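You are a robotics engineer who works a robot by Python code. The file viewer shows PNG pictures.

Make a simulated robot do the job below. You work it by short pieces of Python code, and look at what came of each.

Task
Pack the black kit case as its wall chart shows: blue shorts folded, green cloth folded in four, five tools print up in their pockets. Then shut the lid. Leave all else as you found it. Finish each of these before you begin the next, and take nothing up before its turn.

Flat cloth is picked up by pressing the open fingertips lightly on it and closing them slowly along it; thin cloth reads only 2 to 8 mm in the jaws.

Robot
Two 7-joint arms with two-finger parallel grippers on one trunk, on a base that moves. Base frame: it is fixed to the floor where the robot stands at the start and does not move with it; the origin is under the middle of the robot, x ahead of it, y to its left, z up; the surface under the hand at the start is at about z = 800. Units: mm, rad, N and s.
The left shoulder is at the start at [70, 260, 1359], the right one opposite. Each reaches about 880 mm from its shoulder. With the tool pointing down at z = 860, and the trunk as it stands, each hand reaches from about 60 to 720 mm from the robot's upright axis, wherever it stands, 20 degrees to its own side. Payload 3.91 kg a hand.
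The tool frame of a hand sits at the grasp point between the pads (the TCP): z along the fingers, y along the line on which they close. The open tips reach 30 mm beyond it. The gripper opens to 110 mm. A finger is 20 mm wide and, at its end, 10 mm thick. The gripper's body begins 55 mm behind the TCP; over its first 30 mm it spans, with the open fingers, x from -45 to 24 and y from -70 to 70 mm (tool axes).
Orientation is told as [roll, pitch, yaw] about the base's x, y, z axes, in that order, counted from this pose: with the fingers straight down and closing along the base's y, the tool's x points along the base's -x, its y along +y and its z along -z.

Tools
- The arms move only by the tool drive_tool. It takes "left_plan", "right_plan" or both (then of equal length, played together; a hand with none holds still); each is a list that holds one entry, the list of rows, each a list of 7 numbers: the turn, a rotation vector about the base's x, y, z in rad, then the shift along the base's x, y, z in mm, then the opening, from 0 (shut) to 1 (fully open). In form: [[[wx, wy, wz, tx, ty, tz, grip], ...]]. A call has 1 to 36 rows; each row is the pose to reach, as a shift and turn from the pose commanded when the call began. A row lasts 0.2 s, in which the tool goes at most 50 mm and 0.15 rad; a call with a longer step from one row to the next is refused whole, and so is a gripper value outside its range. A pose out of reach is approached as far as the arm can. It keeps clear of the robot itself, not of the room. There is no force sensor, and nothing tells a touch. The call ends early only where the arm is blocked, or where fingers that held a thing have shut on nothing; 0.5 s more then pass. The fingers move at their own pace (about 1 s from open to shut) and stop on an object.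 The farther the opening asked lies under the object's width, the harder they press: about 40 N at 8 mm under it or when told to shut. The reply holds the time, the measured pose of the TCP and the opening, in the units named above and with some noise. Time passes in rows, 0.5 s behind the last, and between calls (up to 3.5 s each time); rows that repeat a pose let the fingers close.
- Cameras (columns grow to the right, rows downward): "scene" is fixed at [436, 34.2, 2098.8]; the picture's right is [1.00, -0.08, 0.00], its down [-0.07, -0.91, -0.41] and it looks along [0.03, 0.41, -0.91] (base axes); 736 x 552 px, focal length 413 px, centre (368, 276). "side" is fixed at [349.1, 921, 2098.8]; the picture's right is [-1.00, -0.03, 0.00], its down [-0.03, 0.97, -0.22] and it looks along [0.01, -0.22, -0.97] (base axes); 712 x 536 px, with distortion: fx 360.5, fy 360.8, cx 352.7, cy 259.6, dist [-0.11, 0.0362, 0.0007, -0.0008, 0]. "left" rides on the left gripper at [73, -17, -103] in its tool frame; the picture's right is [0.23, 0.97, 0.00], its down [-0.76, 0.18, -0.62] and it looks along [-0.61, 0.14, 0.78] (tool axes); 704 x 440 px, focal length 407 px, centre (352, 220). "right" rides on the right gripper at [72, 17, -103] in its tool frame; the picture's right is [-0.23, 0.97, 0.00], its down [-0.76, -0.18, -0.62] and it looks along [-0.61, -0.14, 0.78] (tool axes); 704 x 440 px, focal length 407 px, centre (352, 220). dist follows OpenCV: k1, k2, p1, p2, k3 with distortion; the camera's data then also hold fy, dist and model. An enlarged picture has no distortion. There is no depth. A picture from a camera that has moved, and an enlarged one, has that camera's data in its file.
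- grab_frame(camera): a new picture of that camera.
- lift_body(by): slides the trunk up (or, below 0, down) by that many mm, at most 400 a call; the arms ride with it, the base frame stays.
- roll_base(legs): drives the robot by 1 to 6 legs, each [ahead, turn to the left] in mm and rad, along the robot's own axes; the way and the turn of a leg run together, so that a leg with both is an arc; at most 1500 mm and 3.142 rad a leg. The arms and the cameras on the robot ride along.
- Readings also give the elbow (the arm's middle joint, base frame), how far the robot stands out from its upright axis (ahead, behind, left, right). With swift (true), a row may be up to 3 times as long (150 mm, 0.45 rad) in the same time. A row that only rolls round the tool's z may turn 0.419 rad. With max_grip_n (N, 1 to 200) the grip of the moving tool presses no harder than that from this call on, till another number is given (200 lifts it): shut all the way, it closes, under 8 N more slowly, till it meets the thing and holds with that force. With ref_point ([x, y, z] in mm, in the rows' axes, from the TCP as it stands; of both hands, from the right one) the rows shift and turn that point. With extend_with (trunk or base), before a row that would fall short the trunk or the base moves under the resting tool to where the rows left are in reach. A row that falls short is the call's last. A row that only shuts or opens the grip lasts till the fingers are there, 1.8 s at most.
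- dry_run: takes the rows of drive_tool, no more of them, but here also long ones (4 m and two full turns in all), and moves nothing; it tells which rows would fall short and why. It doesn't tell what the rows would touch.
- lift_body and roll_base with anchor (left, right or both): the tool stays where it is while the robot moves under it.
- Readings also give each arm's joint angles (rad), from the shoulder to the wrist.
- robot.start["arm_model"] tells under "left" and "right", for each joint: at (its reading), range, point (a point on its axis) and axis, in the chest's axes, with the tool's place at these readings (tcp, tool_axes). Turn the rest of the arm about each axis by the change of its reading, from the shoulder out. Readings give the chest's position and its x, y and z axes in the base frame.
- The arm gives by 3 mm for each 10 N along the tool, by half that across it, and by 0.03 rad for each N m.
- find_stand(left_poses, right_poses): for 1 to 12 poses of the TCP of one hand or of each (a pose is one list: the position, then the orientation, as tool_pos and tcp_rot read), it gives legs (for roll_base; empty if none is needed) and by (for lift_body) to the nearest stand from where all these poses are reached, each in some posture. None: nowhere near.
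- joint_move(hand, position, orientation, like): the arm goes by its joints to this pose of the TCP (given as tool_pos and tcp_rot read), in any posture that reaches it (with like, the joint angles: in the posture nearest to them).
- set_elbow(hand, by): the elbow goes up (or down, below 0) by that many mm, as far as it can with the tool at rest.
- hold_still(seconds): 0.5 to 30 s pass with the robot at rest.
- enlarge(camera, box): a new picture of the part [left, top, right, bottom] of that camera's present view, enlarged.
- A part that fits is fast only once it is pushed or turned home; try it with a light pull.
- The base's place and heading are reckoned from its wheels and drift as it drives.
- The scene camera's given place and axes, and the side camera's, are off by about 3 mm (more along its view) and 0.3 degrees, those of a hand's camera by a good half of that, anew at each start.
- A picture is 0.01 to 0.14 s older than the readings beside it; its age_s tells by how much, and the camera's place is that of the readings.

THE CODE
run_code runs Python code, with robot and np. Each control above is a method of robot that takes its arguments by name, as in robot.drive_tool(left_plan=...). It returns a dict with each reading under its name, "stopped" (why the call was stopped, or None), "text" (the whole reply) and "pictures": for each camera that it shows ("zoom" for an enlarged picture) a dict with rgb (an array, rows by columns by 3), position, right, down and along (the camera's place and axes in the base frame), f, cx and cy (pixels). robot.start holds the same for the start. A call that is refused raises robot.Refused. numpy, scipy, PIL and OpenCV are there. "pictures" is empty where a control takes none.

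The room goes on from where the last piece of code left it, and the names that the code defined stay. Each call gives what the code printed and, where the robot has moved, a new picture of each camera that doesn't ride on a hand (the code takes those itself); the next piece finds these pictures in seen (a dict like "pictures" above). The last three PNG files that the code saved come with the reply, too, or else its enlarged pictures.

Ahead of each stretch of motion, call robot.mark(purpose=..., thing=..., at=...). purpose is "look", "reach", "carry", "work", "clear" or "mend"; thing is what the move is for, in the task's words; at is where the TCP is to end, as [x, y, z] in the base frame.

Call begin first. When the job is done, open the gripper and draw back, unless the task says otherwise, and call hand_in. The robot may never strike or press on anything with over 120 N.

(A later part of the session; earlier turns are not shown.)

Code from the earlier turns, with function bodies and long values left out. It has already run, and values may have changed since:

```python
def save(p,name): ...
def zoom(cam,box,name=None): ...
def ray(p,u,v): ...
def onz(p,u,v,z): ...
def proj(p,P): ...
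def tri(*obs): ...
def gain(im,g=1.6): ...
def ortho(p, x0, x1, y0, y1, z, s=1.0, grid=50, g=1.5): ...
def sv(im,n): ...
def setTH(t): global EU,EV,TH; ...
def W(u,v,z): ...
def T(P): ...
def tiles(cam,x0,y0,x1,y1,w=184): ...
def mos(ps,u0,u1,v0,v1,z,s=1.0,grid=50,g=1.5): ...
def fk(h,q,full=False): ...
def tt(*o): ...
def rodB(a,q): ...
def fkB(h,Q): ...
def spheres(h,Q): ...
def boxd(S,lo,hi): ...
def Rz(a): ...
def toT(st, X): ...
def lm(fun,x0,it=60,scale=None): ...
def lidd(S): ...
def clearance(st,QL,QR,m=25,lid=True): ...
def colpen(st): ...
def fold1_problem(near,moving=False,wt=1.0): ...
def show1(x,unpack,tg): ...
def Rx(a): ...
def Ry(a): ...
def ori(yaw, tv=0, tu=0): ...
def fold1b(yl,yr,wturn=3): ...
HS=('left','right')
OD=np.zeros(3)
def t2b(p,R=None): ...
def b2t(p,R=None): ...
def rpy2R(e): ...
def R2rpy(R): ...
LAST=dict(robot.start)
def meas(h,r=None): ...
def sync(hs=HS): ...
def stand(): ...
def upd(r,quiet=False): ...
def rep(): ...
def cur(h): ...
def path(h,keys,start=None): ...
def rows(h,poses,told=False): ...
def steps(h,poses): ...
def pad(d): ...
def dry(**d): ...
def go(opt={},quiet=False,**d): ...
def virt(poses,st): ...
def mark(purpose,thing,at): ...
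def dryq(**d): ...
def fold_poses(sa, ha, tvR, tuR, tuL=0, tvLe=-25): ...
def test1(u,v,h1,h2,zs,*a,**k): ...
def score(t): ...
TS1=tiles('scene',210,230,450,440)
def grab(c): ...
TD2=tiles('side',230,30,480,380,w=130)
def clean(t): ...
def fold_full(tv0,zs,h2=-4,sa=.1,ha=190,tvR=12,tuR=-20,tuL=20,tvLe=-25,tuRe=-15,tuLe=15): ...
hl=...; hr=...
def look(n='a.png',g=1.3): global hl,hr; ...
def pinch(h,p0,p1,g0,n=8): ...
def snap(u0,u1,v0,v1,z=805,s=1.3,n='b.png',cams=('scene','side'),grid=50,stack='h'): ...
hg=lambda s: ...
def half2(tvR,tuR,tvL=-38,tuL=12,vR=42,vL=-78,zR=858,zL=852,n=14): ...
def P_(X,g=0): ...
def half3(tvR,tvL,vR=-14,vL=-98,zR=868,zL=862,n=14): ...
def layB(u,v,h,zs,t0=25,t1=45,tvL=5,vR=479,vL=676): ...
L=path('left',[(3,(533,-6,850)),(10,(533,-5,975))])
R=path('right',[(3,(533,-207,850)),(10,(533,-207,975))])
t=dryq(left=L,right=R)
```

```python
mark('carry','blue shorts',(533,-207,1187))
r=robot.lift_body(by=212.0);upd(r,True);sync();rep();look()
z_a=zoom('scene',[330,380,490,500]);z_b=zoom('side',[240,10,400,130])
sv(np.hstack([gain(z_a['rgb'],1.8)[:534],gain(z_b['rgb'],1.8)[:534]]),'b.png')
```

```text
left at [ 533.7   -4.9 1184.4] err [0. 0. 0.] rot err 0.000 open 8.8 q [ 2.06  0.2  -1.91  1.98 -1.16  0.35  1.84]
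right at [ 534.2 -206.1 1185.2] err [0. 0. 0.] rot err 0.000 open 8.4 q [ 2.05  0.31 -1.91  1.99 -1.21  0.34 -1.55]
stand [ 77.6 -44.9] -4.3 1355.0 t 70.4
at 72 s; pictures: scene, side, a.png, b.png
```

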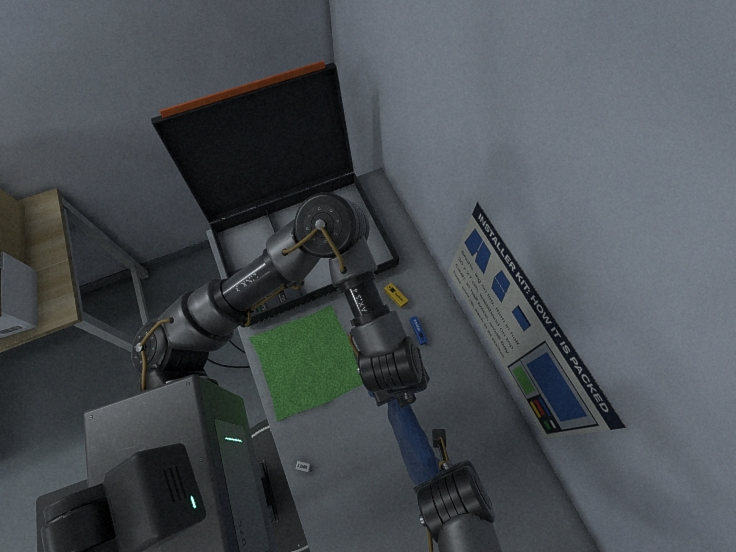

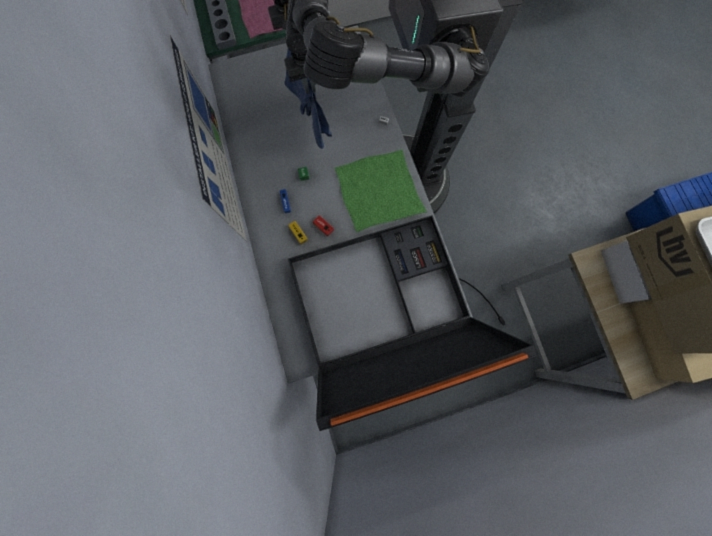

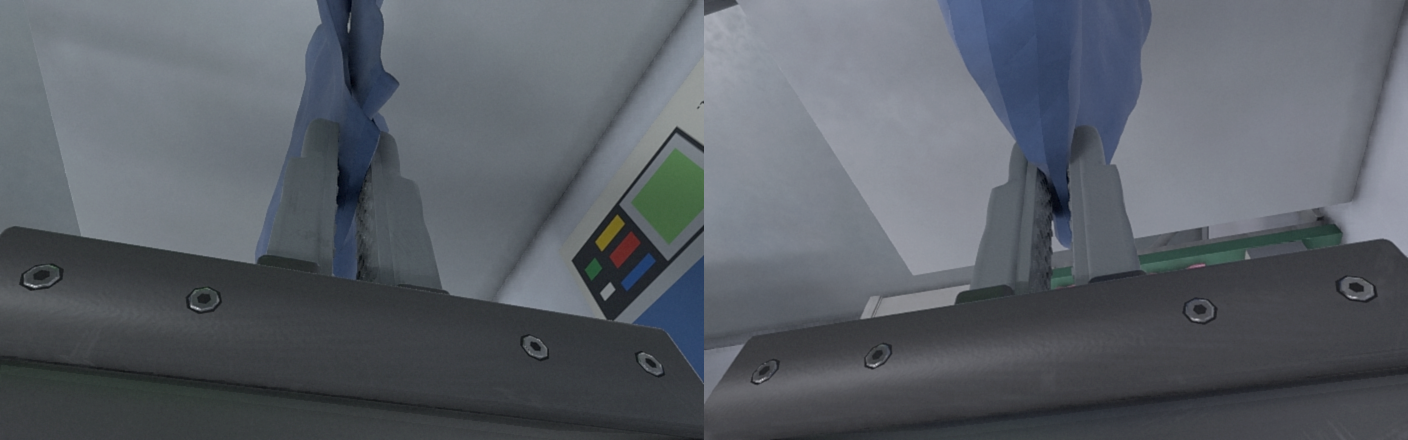

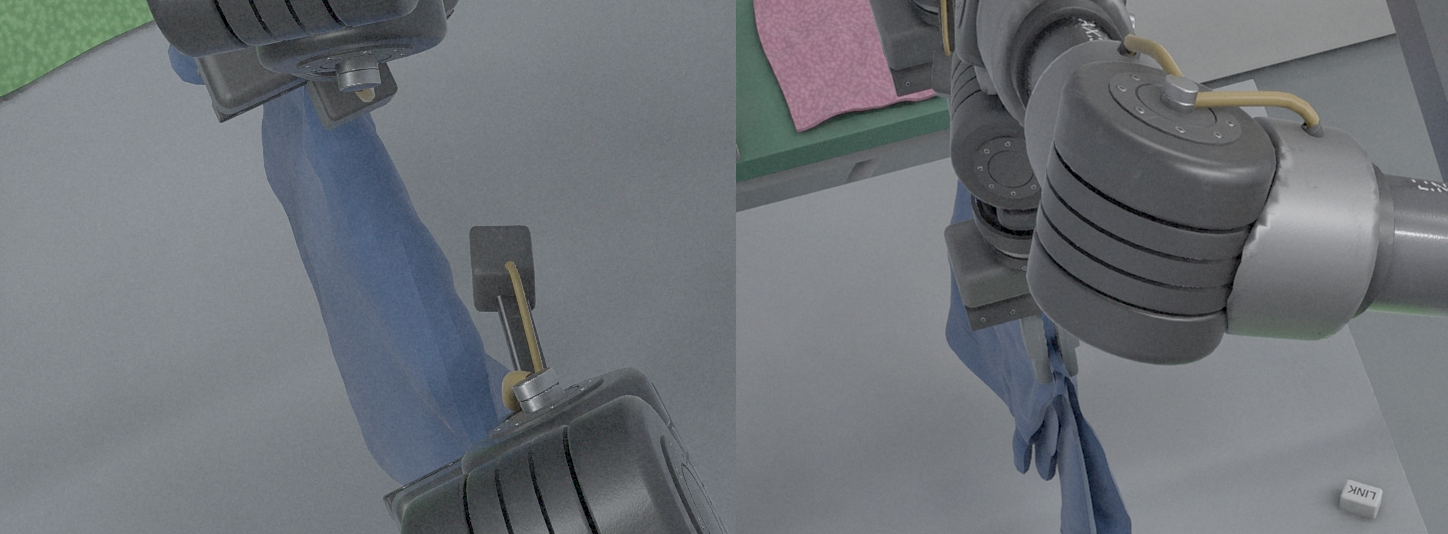

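```python
mark('carry','blue shorts',(520,370,1185))
r=robot.roll_base(legs=[[-60,float(np.radians(92.3))],[324,0],[0,float(np.radians(-57))]]);upd(r,True);sync();rep();print(r['text'][-420:]);look()
```

```text
left at [ 400.3  536.2 1186. ] err [0. 0. 0.] rot err 0.000 open 8.4 q [ 2.06  0.2  -1.91  1.98 -1.17  0.36  1.85]
right at [ 514.9  370.6 1186.6] err [0. 0. 0.] rot err 0.000 open 8.2 q [ 2.05  0.31 -1.91  1.99 -1.22  0.34 -1.55]
stand [ 52.  238.9] 30.8 1355.1 t 81.4
_tcp_rot: [-0.007, 0.003, -0.627]
right_opening: 8.2
right_joint angles: [2.046, 0.311, -1.906, 1.99, -1.215, 0.344, -1.548]
right_elbow: [499.0, 328.0, 1515.0]
trunk travel left (down, up): [-865.0, 75.0]
robot x, y, heading: [-29.7, 242.7, 0.874]
stands out: [520.0, 280.0, 380.0, 420.0]
chest position: [-27.4, 244.1, 1355.1]
chest axes: [[0.6437, 0.7652, -0.0004], [-0.7652, 0.6437, -0.0008], [-0.0004, 0.0008, 1.0]]
at 82 s; pictures: scene, side, a.png
```

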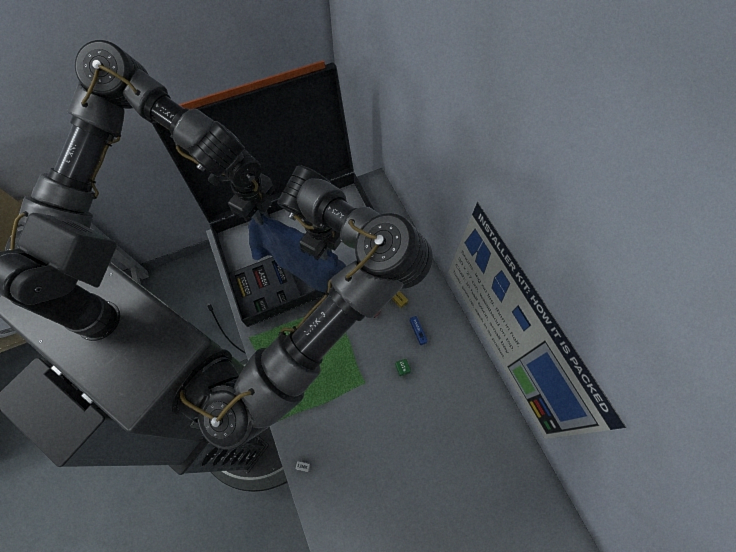

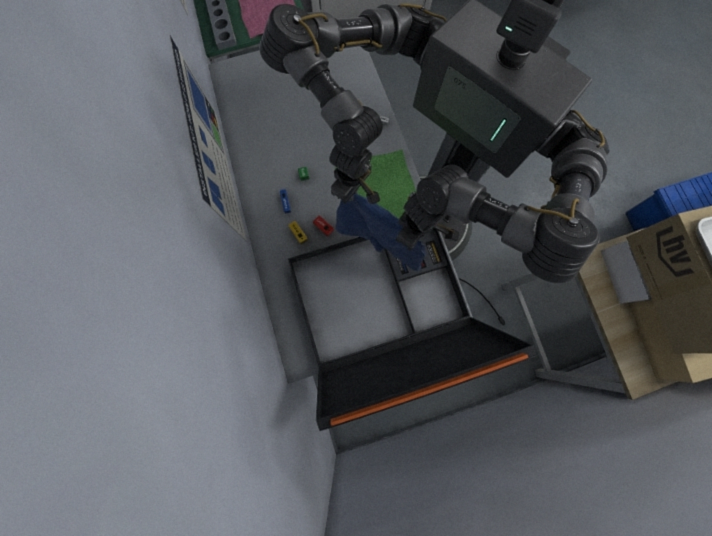

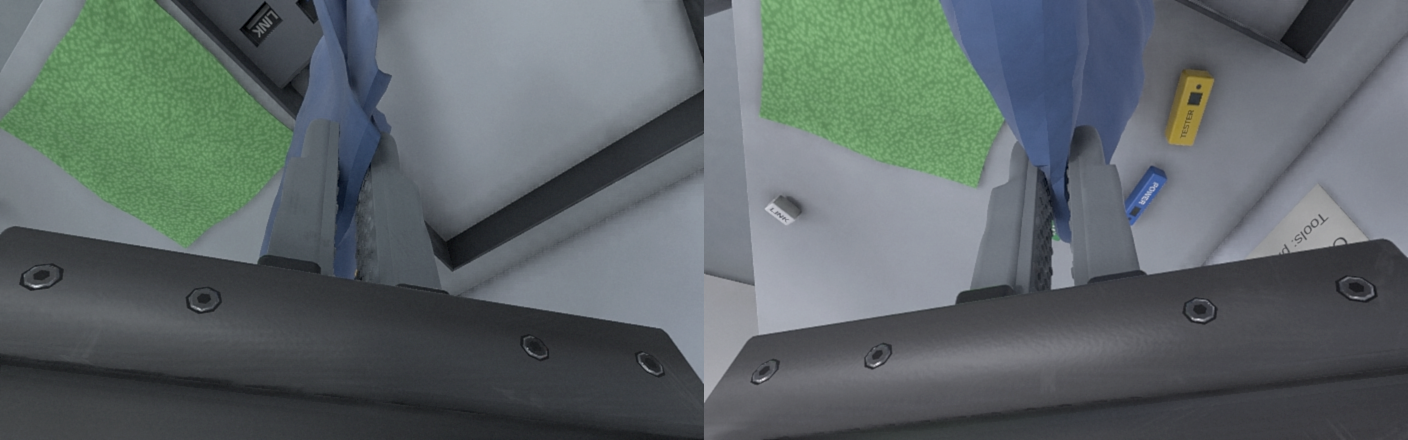

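```python
def fixcam(p):
    M=Rz(OD[2]).T;q=dict(p)
    q['position']=M@(np.array(p['position'])-np.array([OD[0],OD[1],0]))
    for k in('right','down','along'): q[k]=M@np.array(p[k])
    return q
sv(np.hstack([mos(p,180,820,-100,480,802,1.3,50,1.2) for p in (hl,hr)]),'a.png')
sv(np.hstack([mos(p,180,820,-100,480,802,1.3,50,1.6) for p in (TS1,TD2)]),'b.png')
print(T(onz(hl,453,270,878)).round(1),T(onz(hr,1305-704,62,878)).round(1))
```

```text
[750.9 415.4 878. ] [760.3 410.5 878. ]
at 82 s; pictures: a.png, b.png
```

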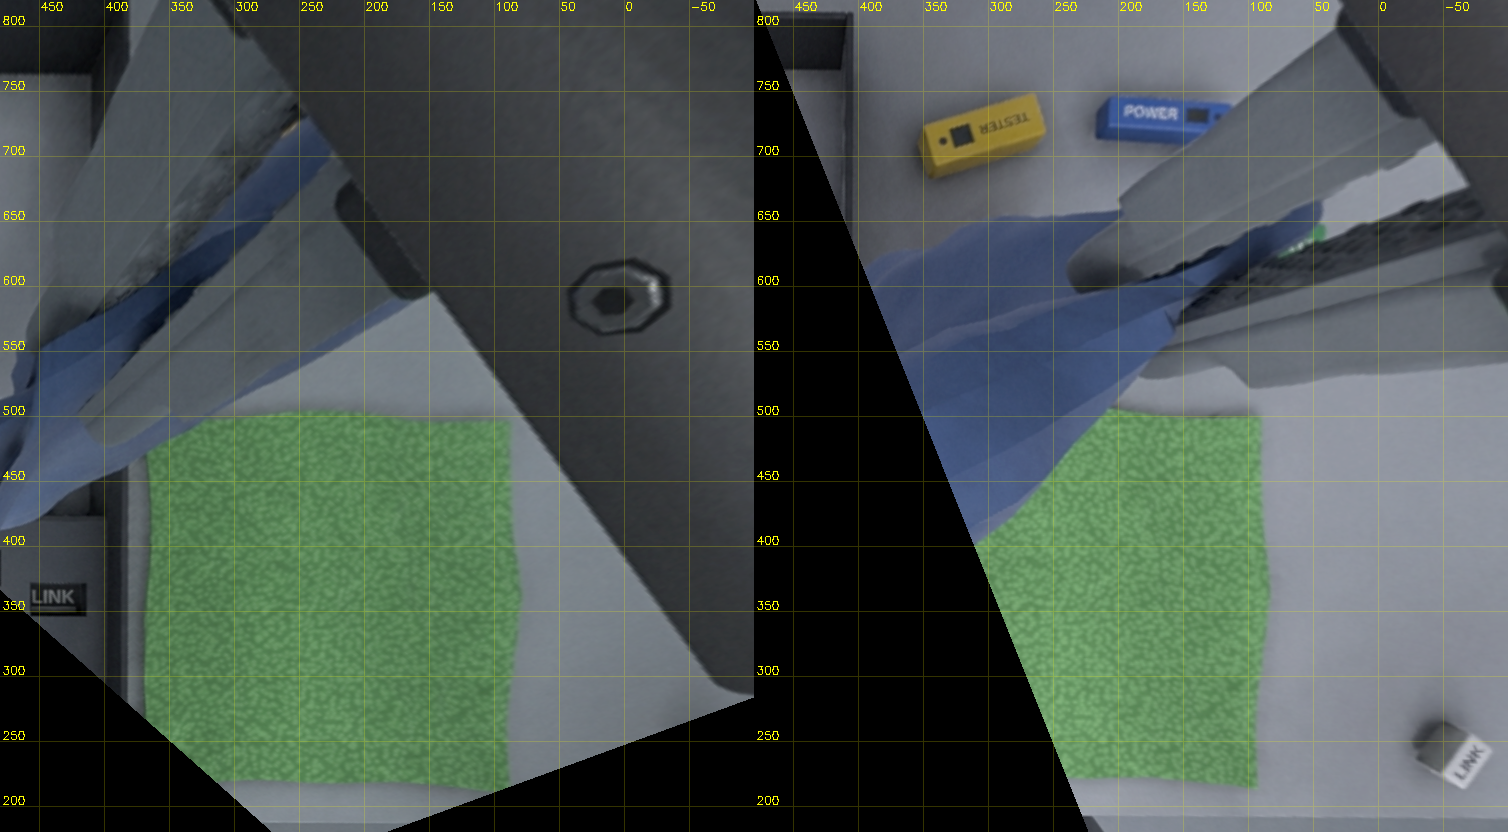

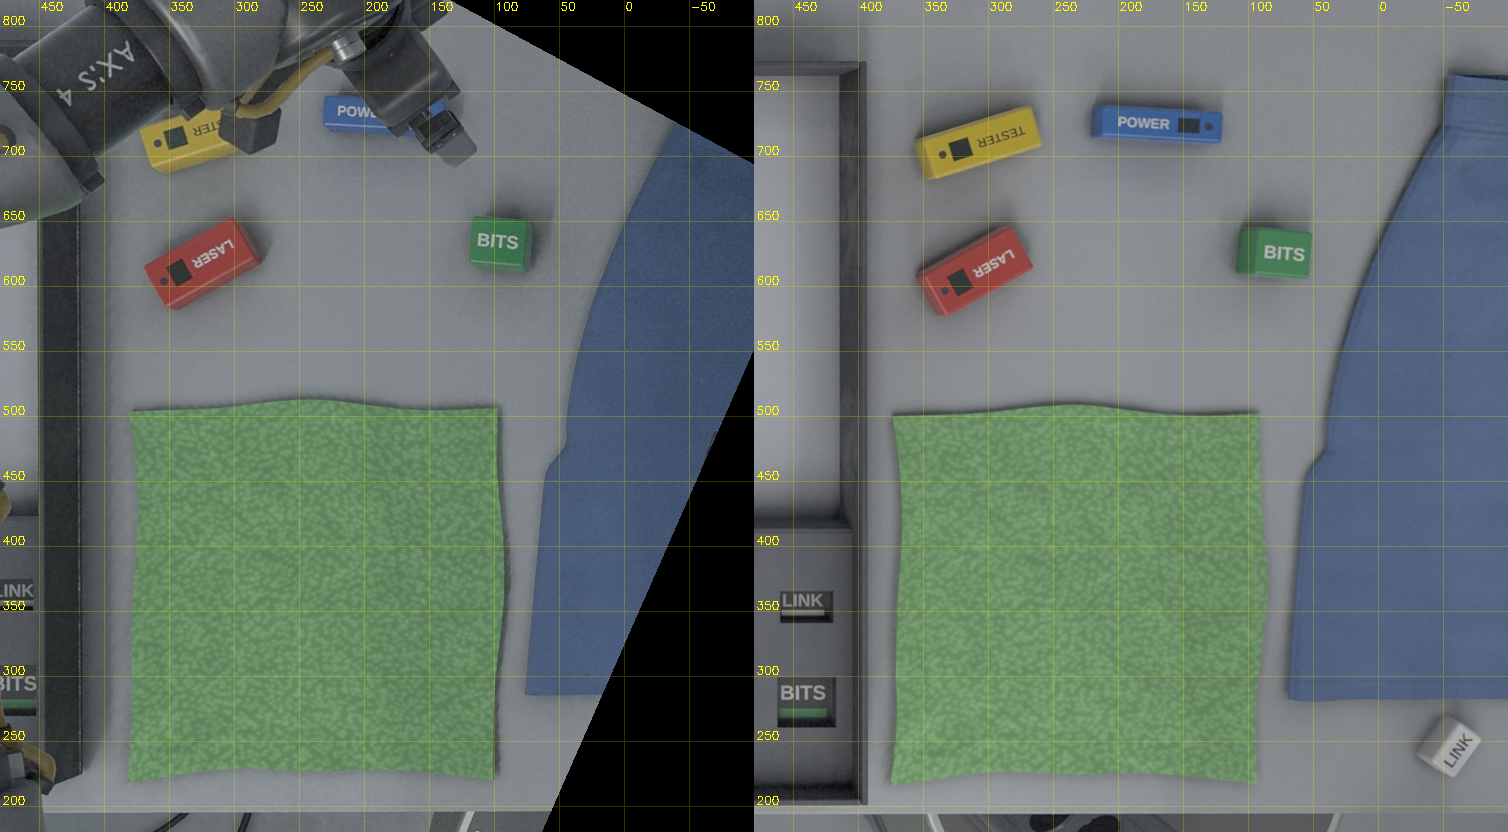

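```python
OD[:2]=W(-3,-2,0)[:2]
def lidclear():
    s=stand();out={}
    for h in HS:
        p,R,S,r=spheres(h,np.array(LAST[h+'_joint angles']));ST=toT(s,S);d=lidd(ST)-r;out[h]=(round(float(d.min())),int(d.argmin()),b2t(LAST[h+'_elbow']).round())
    print('lid clearance',out)
lidclear()
def bar(c,yaw,half,z,tu,tvL=0):
    c=np.array([c[0],c[1],z],float);M=Rz(np.radians(yaw));d=M@np.array([0,half,0])
    return (c+d,M@ori(-90,tvL,tu),0),(c-d,M@ori(-90,0,tu),0)
pl,pr=cur('left')[0],cur('right')[0];c0=(pl+pr)[:2]/2;d=pl-pr;y0=np.degrees(np.arctan2(-d[0],d[1]));half=np.linalg.norm(d[:2])/2;print(c0,y0,half)
L=[];R=[];n=16
for i in range(1,n+1):
    k=0.5-0.5*np.cos(np.pi*i/n);a,b=bar(c0+(np.array([684,579])-c0)*k,y0*(1-k),half,1186,35*k,4*k);L.append(a);R.append(b)
t=dryq(left=L,right=R);print(clean(t),steps('left',L),steps('right',R))
if 'every row' in t:
    mark('carry','blue shorts',R[-1][0]);go(left=L,right=R);lidclear();look()
    z_a=zoom('scene',[260,140,440,275]);z_b=zoom('side',[270,220,450,355])
    sv(np.hstack([gain(z_a['rgb'],1.8)[:534],gain(z_b['rgb'],1.8)[:534]]),'b.png')
```

```text
lid clearance {'left': (252, 3, array([ 252.,  710., 1525.])), 'right': (415, 11, array([ 582.,  147., 1515.]))}
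[460.5630628  455.39552662] 34.67661599734878 100.70973140665201
every row is in reach (np.float64(30.8), np.float64(0.086)) (np.float64(19.2), np.float64(0.084))
left at [ 684.6  678.6 1185.8] err [ 0.6 -1.1 -0.2] rot err 0.008 open 7.8 q [ 1.88  0.06 -2.19  1.06 -0.68  0.18  0.64]
right at [ 684.9  477.8 1185.5] err [ 0.9 -0.5 -0.5] rot err 0.007 open 8.4 q [ 2.   -0.02 -2.16  1.41 -1.26 -0.06 -1.22]
stand [ 55.  240.9] 30.9 1355.4 t 89.1
lid clearance {'left': (114, 11, array([ 300.,  686., 1455.])), 'right': (306, 11, array([ 536.,  261., 1496.]))}
at 90 s; pictures: scene, side, a.png, b.png
```

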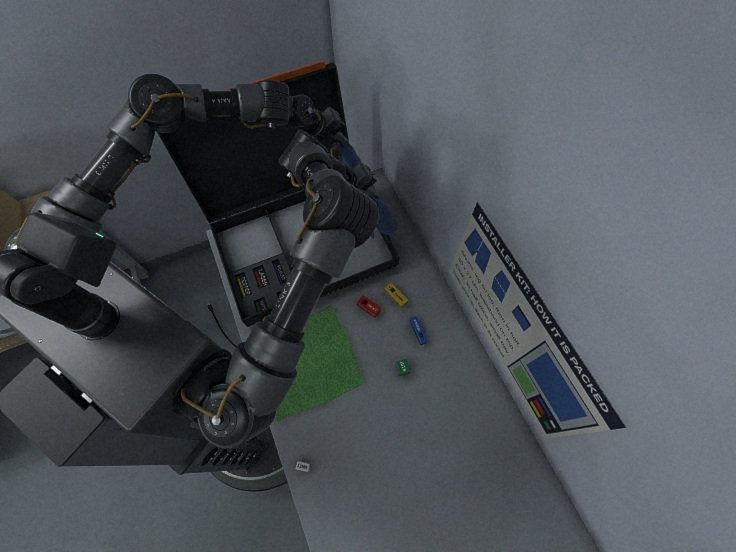

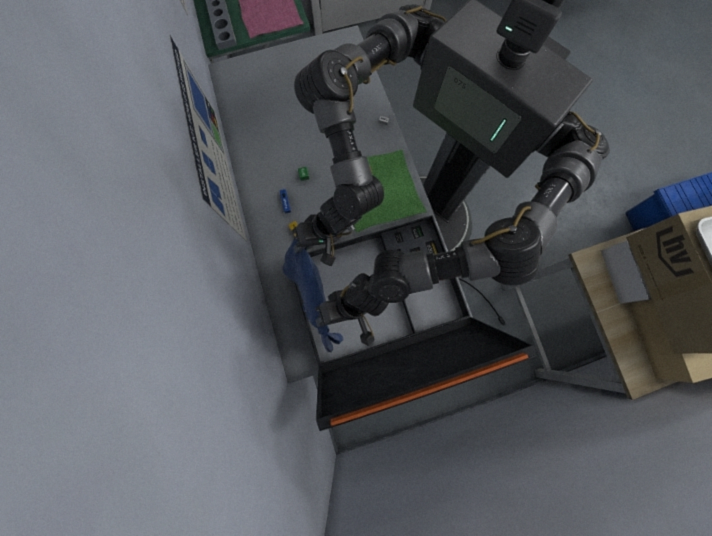

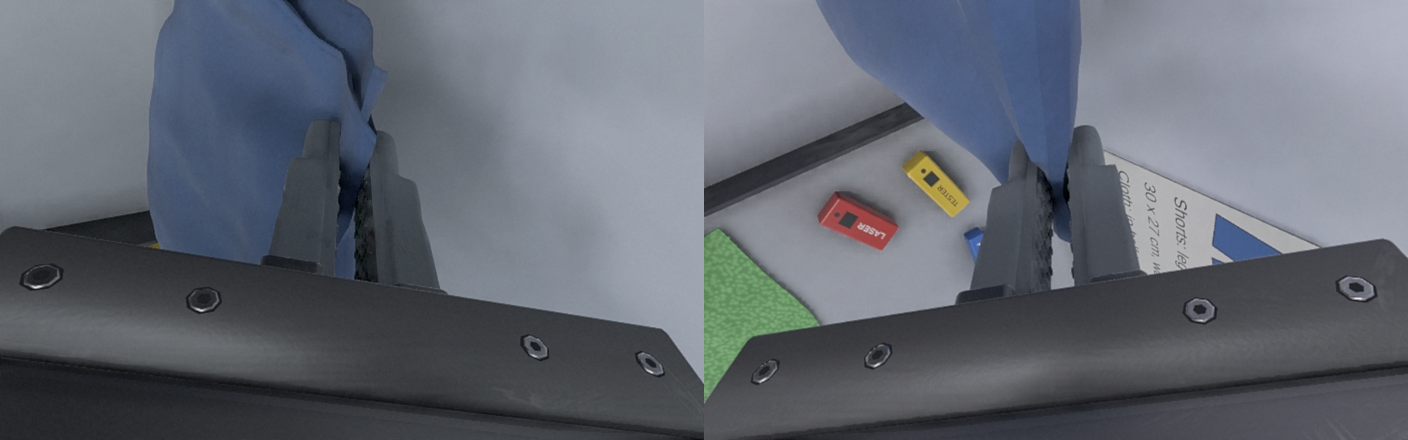

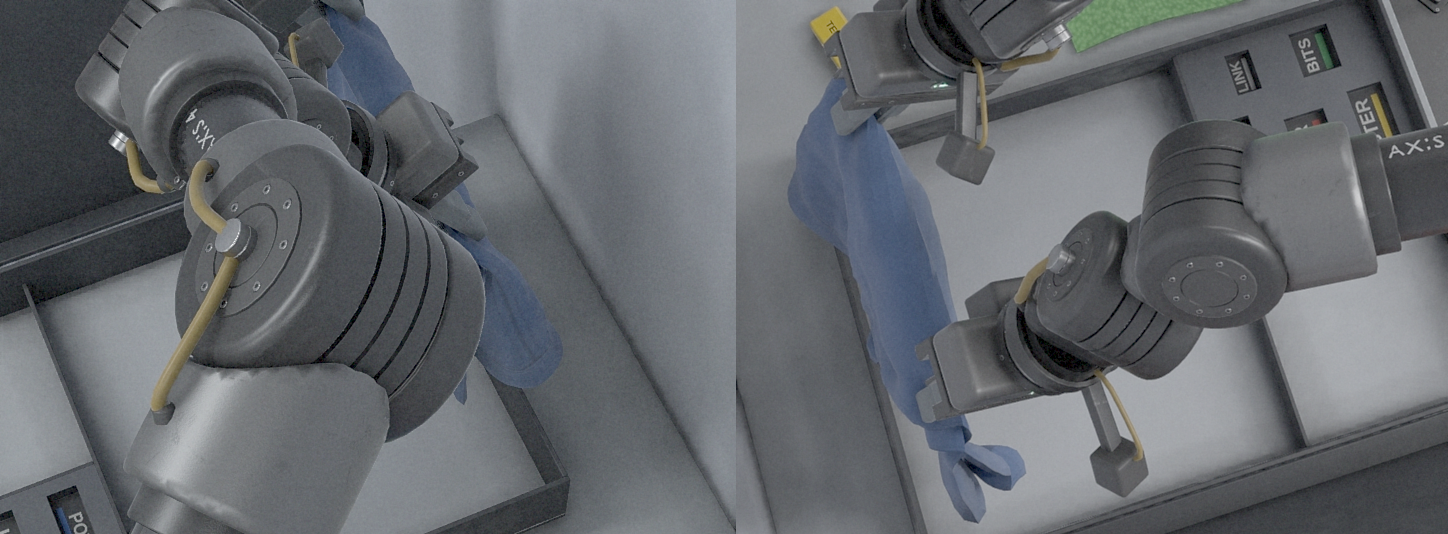

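```python
print('waist flare',tt((z_a,555,368),(z_b,52,205)))
for z in (940,960,980): print(z,T(onz(z_a,548,378,z)).round(),T(onz(z_b,52,205,z)).round(),'hem R',T(onz(z_a,462,402,z)).round(),'hem L',T(onz(z_b,975-736,522,z)).round(),T(onz(z_b,1025-736,475,z)).round())
rep()
```

```text
waist flare (array([780.5, 474.2, 955.6]), [3.0, 3.0])
940 [773. 477. 940.] [785. 470. 940.] hem R [702. 484. 940.] hem L [709. 763. 940.] [660. 740. 940.]
960 [767. 466. 960.] [783. 474. 960.] hem R [697. 474. 960.] hem L [708. 763. 960.] [660. 741. 960.]
980 [761. 456. 980.] [780. 479. 980.] hem R [693. 464. 980.] hem L [706. 763. 980.] [659. 741. 980.]
left at [ 684.6  678.6 1185.8] err [ 0.6 -1.1 -0.2] rot err 0.008 open 7.8 q [ 1.88  0.06 -2.19  1.06 -0.68  0.18  0.64]
right at [ 684.9  477.8 1185.5] err [ 0.9 -0.5 -0.5] rot err 0.007 open 8.4 q [ 2.   -0.02 -2.16  1.41 -1.26 -0.06 -1.22]
stand [ 55.  240.9] 30.9 1355.4 t 89.1
at 90 s; pictures: none, as the robot has not moved
```

```python
L=[];R=[]
for i in range(1,6):
    k=0.5-0.5*np.cos(np.pi*i/5);a,b=bar((684-32*k,579),0,half,1186-14*k,35-5*k,4);L.append(a);R.append(b)
mark('carry','blue shorts',(652,478,1074));go(left=L,right=R,quiet=True)
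r=robot.lift_body(by=-98.0);upd(r,True);sync();rep();lidclear();look()
def casezoom(n='b.png'):
    global z_a,z_b
    z_a=zoom('scene',[250,165,410,285]);z_b=zoom('side',[275,225,445,353])
    sv(np.hstack([gain(z_a['rgb'],1.8)[:534],gain(z_b['rgb'],1.8)[:534]]),n)
casezoom()
```

```text
left at [ 651.2  678.7 1074.9] err [0. 0. 0.] rot err 0.000 open 7.8 q [ 1.91  0.1  -2.2   1.17 -0.72  0.18  0.68]
right at [ 651.6  478.  1075. ] err [0. 0. 0.] rot err 0.000 open 8.4 q [ 1.99 -0.02 -2.13  1.47 -1.26 -0.01 -1.16]
stand [ 55.  240.9] 30.9 1256.9 t 93.3
lid clearance {'left': (85, 11, array([ 291.,  696., 1367.])), 'right': (276, 11, array([ 536.,  261., 1396.]))}
at 94 s; pictures: scene, side, a.png, b.png
```

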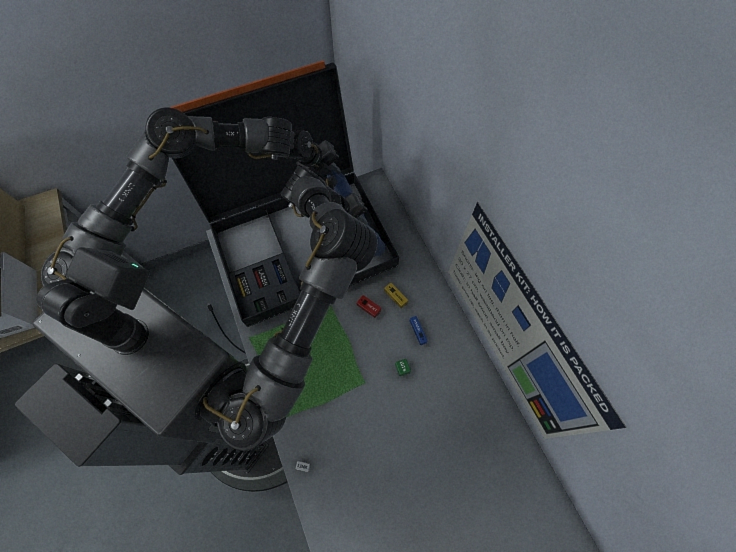

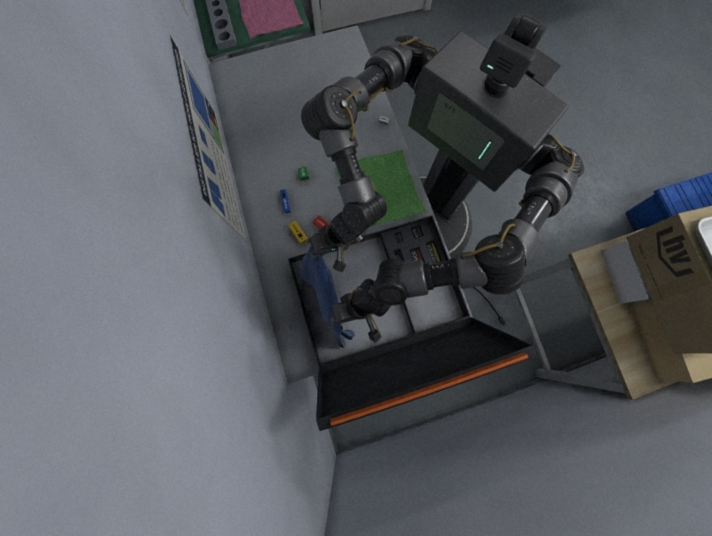

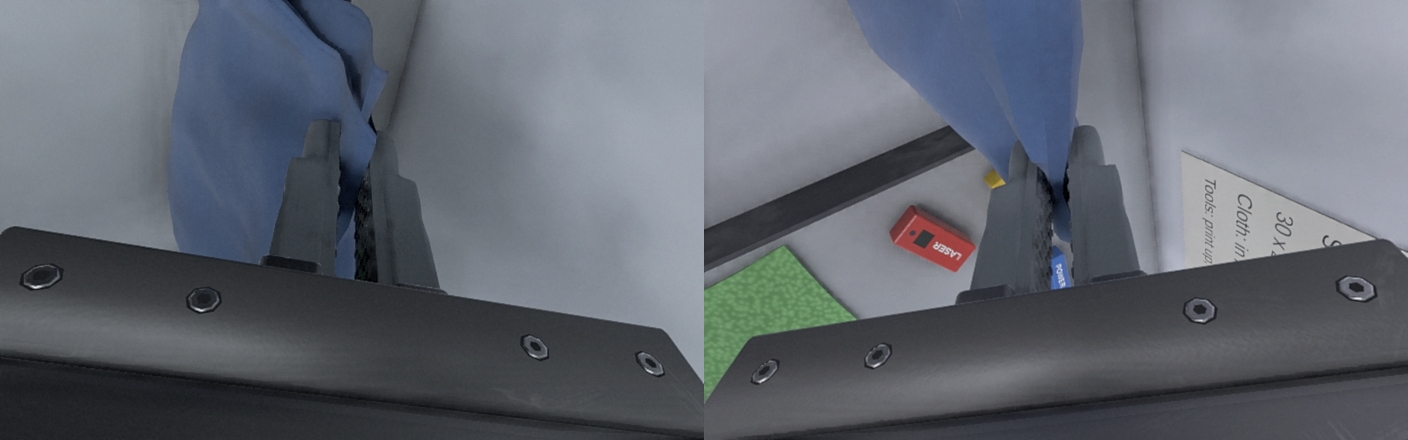

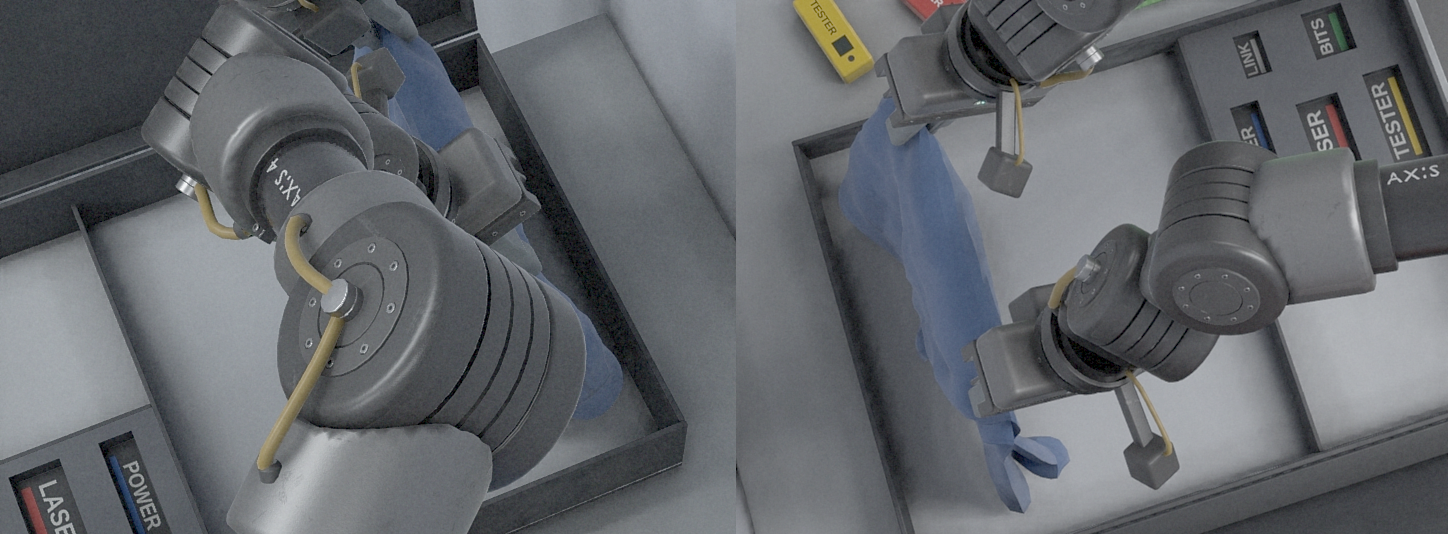

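```python
def barkeys(ks):
    KL=[];KR=[]
    for n_,u,z,t in ks:
        a,b=bar((u,579),0,half,z,t,4);KL.append((n_,)+a);KR.append((n_,)+b)
    return path('left',KL),path('right',KR)
L,R=barkeys([(4,684,1066,33),(7,670,1048,32),(11,625,1018,29),(15,572,965,25)])
L2,R2=barkeys([(4,684,1066,33),(7,670,1048,32),(11,625,1018,29),(15,572,965,25),(23,464,858,18)])
t=dryq(left=L2,right=R2);print(clean(t),steps('left',L),steps('right',R))
if 'every row' in t:
    mark('carry','blue shorts',(464,478,858));go(left=L,right=R);lidclear();look();casezoom()
```

```text
every row is in reach (np.float64(20.9), np.float64(0.017)) (np.float64(20.9), np.float64(0.017))
left at [572.6 679.9 963.6] err [ 0.6  0.2 -1.4] rot err 0.003 open 7.8 q [ 1.75  0.26 -2.13  1.44 -0.78 -0.09  0.67]
right at [573.  478.9 963.8] err [ 1.   0.6 -1.2] rot err 0.007 open 8.4 q [ 1.8  -0.1  -2.12  1.57 -1.26 -0.13 -0.94]
stand [ 55.  240.9] 30.9 1256.8 t 97.9
lid clearance {'left': (56, 11, array([ 267.,  749., 1307.])), 'right': (245, 11, array([ 535.,  295., 1325.]))}
at 98 s; pictures: scene, side, a.png, b.png
```

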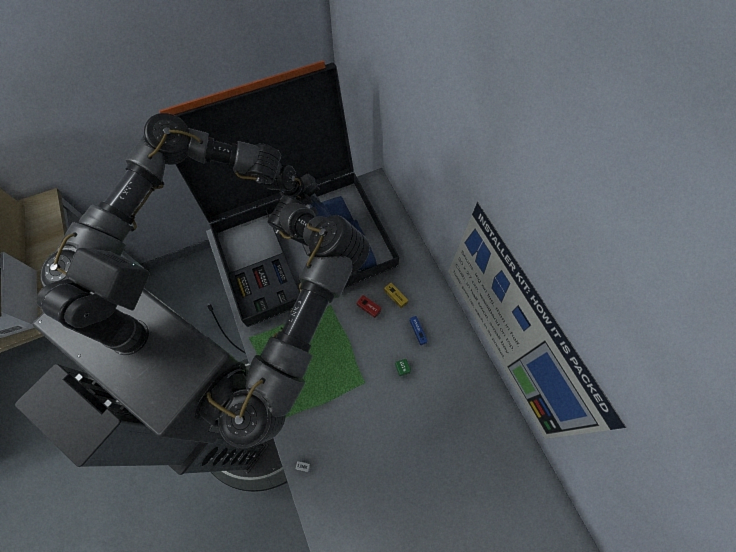

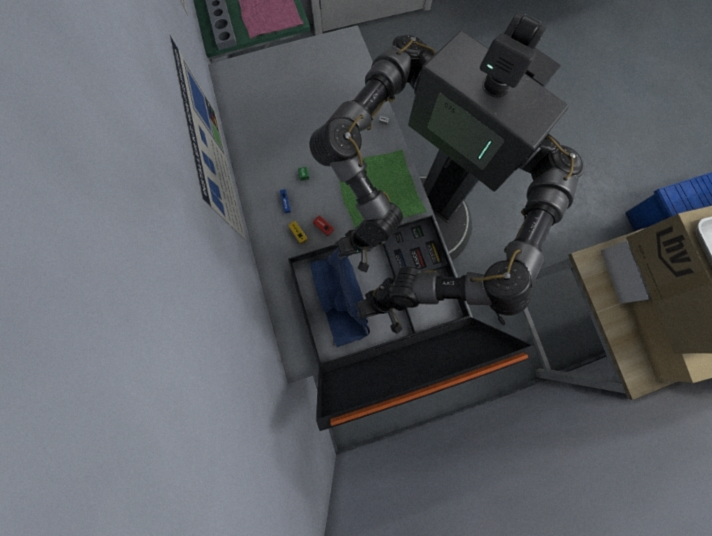

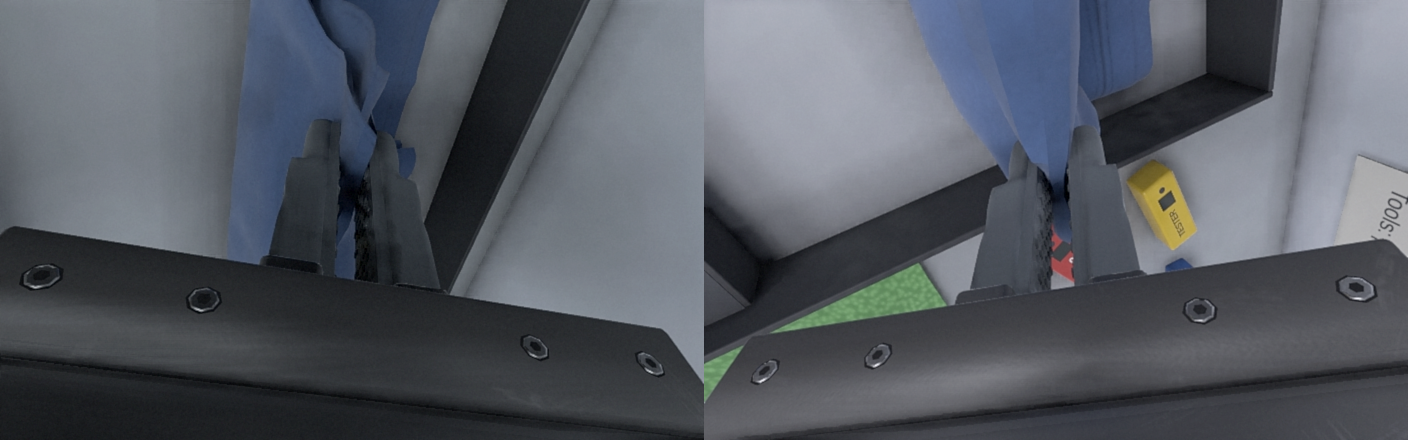

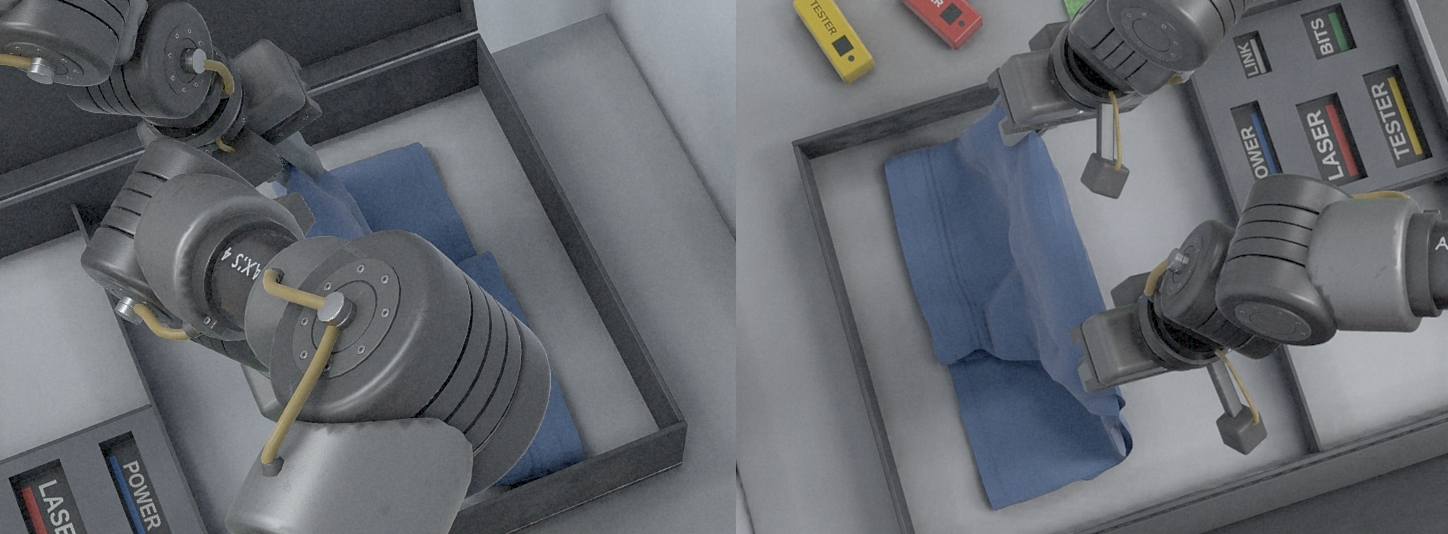

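```python
L,R=barkeys([(5,518,910,21),(10,468,860,18)])
print(steps('left',L));go(left=L,right=R);lidclear();look();casezoom()
```

```text
(np.float64(15.9), np.float64(0.014))
left at [469.2 679.2 859.3] err [ 1.2 -0.6 -0.7] rot err 0.006 open 7.8 q [ 1.58  0.38 -2.15  1.64 -0.8  -0.29  0.67]
right at [468.9 478.2 859.3] err [ 0.9 -0.1 -0.7] rot err 0.008 open 8.2 q [ 1.58 -0.22 -2.16  1.58 -1.21 -0.22 -0.78]
stand [ 55.  240.9] 30.9 1257.7 t 100.6
lid clearance {'left': (30, 11, array([ 236.,  785., 1243.])), 'right': (217, 11, array([ 508.,  331., 1245.]))}
at 101 s; pictures: scene, side, a.png, b.png
```

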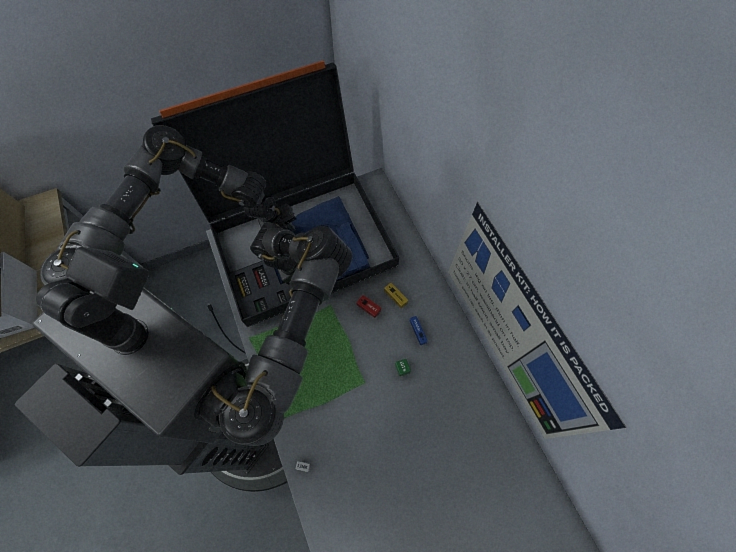

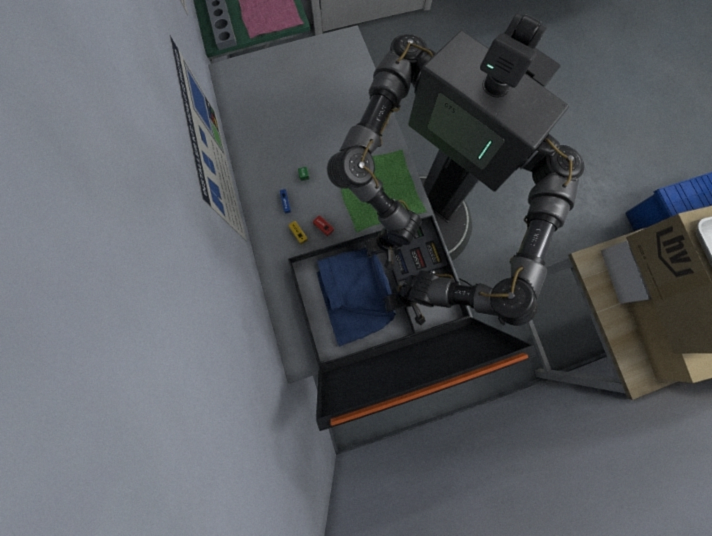

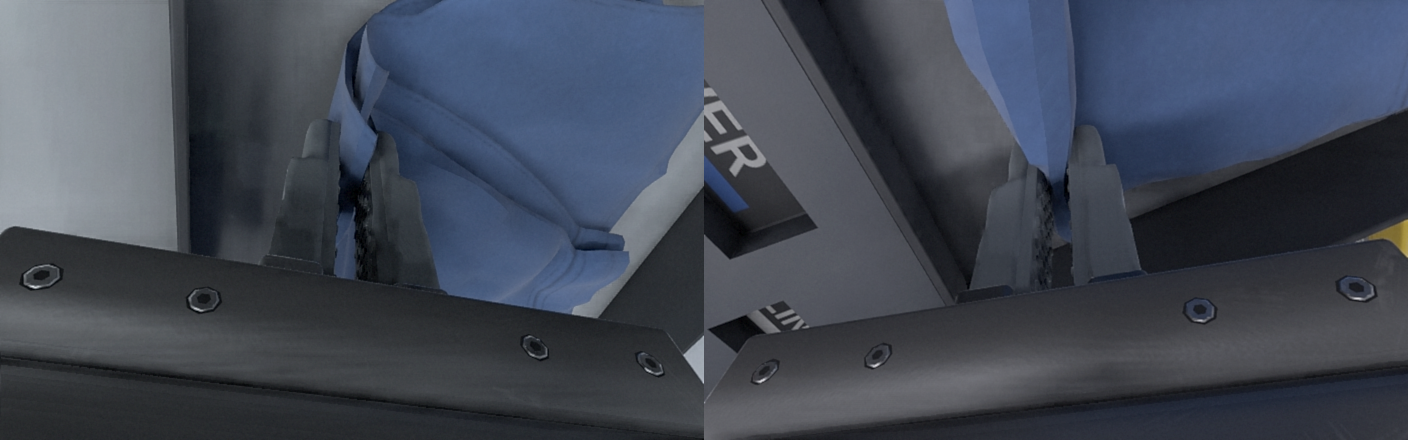

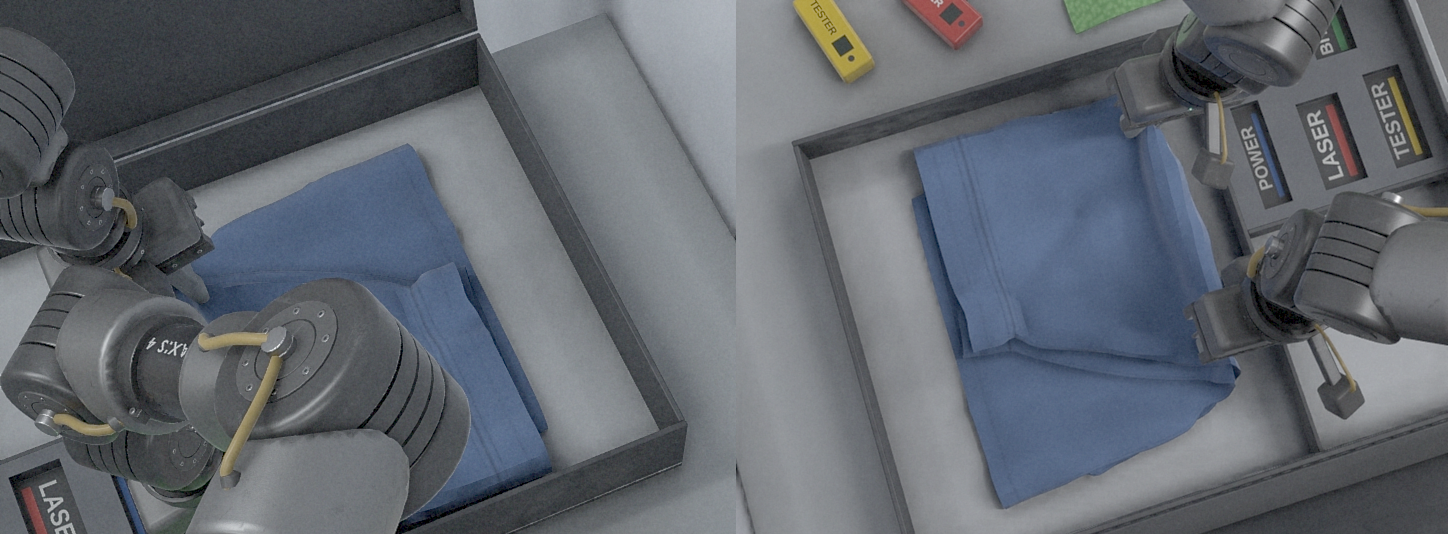

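```python
pl,pr=cur('left')[0],cur('right')[0]
L=path('left',[(3,pl+[-2,0,0],None,46),(6,pl+[-10,-4,40],None,54)]);R=path('right',[(3,pr+[-2,0,0],None,46),(6,pr+[-10,0,40],None,54)])
mark('clear','blue shorts',pr+[-10,0,190]);go(left=L,right=R,quiet=True)
r=robot.lift_body(by=150.0);upd(r,True);sync();rep();lidclear();look()
_=snap(400,790,390,820,z=812,s=1.7)
```

```text
left at [ 459.2  676.5 1048.1] err [0. 0. 0.] rot err 0.000 open 54.0 q [ 1.66  0.41 -2.13  1.75 -0.86 -0.28  0.74]
right at [ 459.1  478.6 1047.9] err [0. 0. 0.] rot err 0.000 open 54.2 q [ 1.66 -0.22 -2.1   1.67 -1.26 -0.17 -0.71]
stand [ 55.  240.9] 30.9 1407.5 t 105.6
lid clearance {'left': (85, 11, array([ 226.,  793., 1423.])), 'right': (269, 11, array([ 507.,  332., 1424.]))}
at 106 s; pictures: scene, side, a.png, b.png
```

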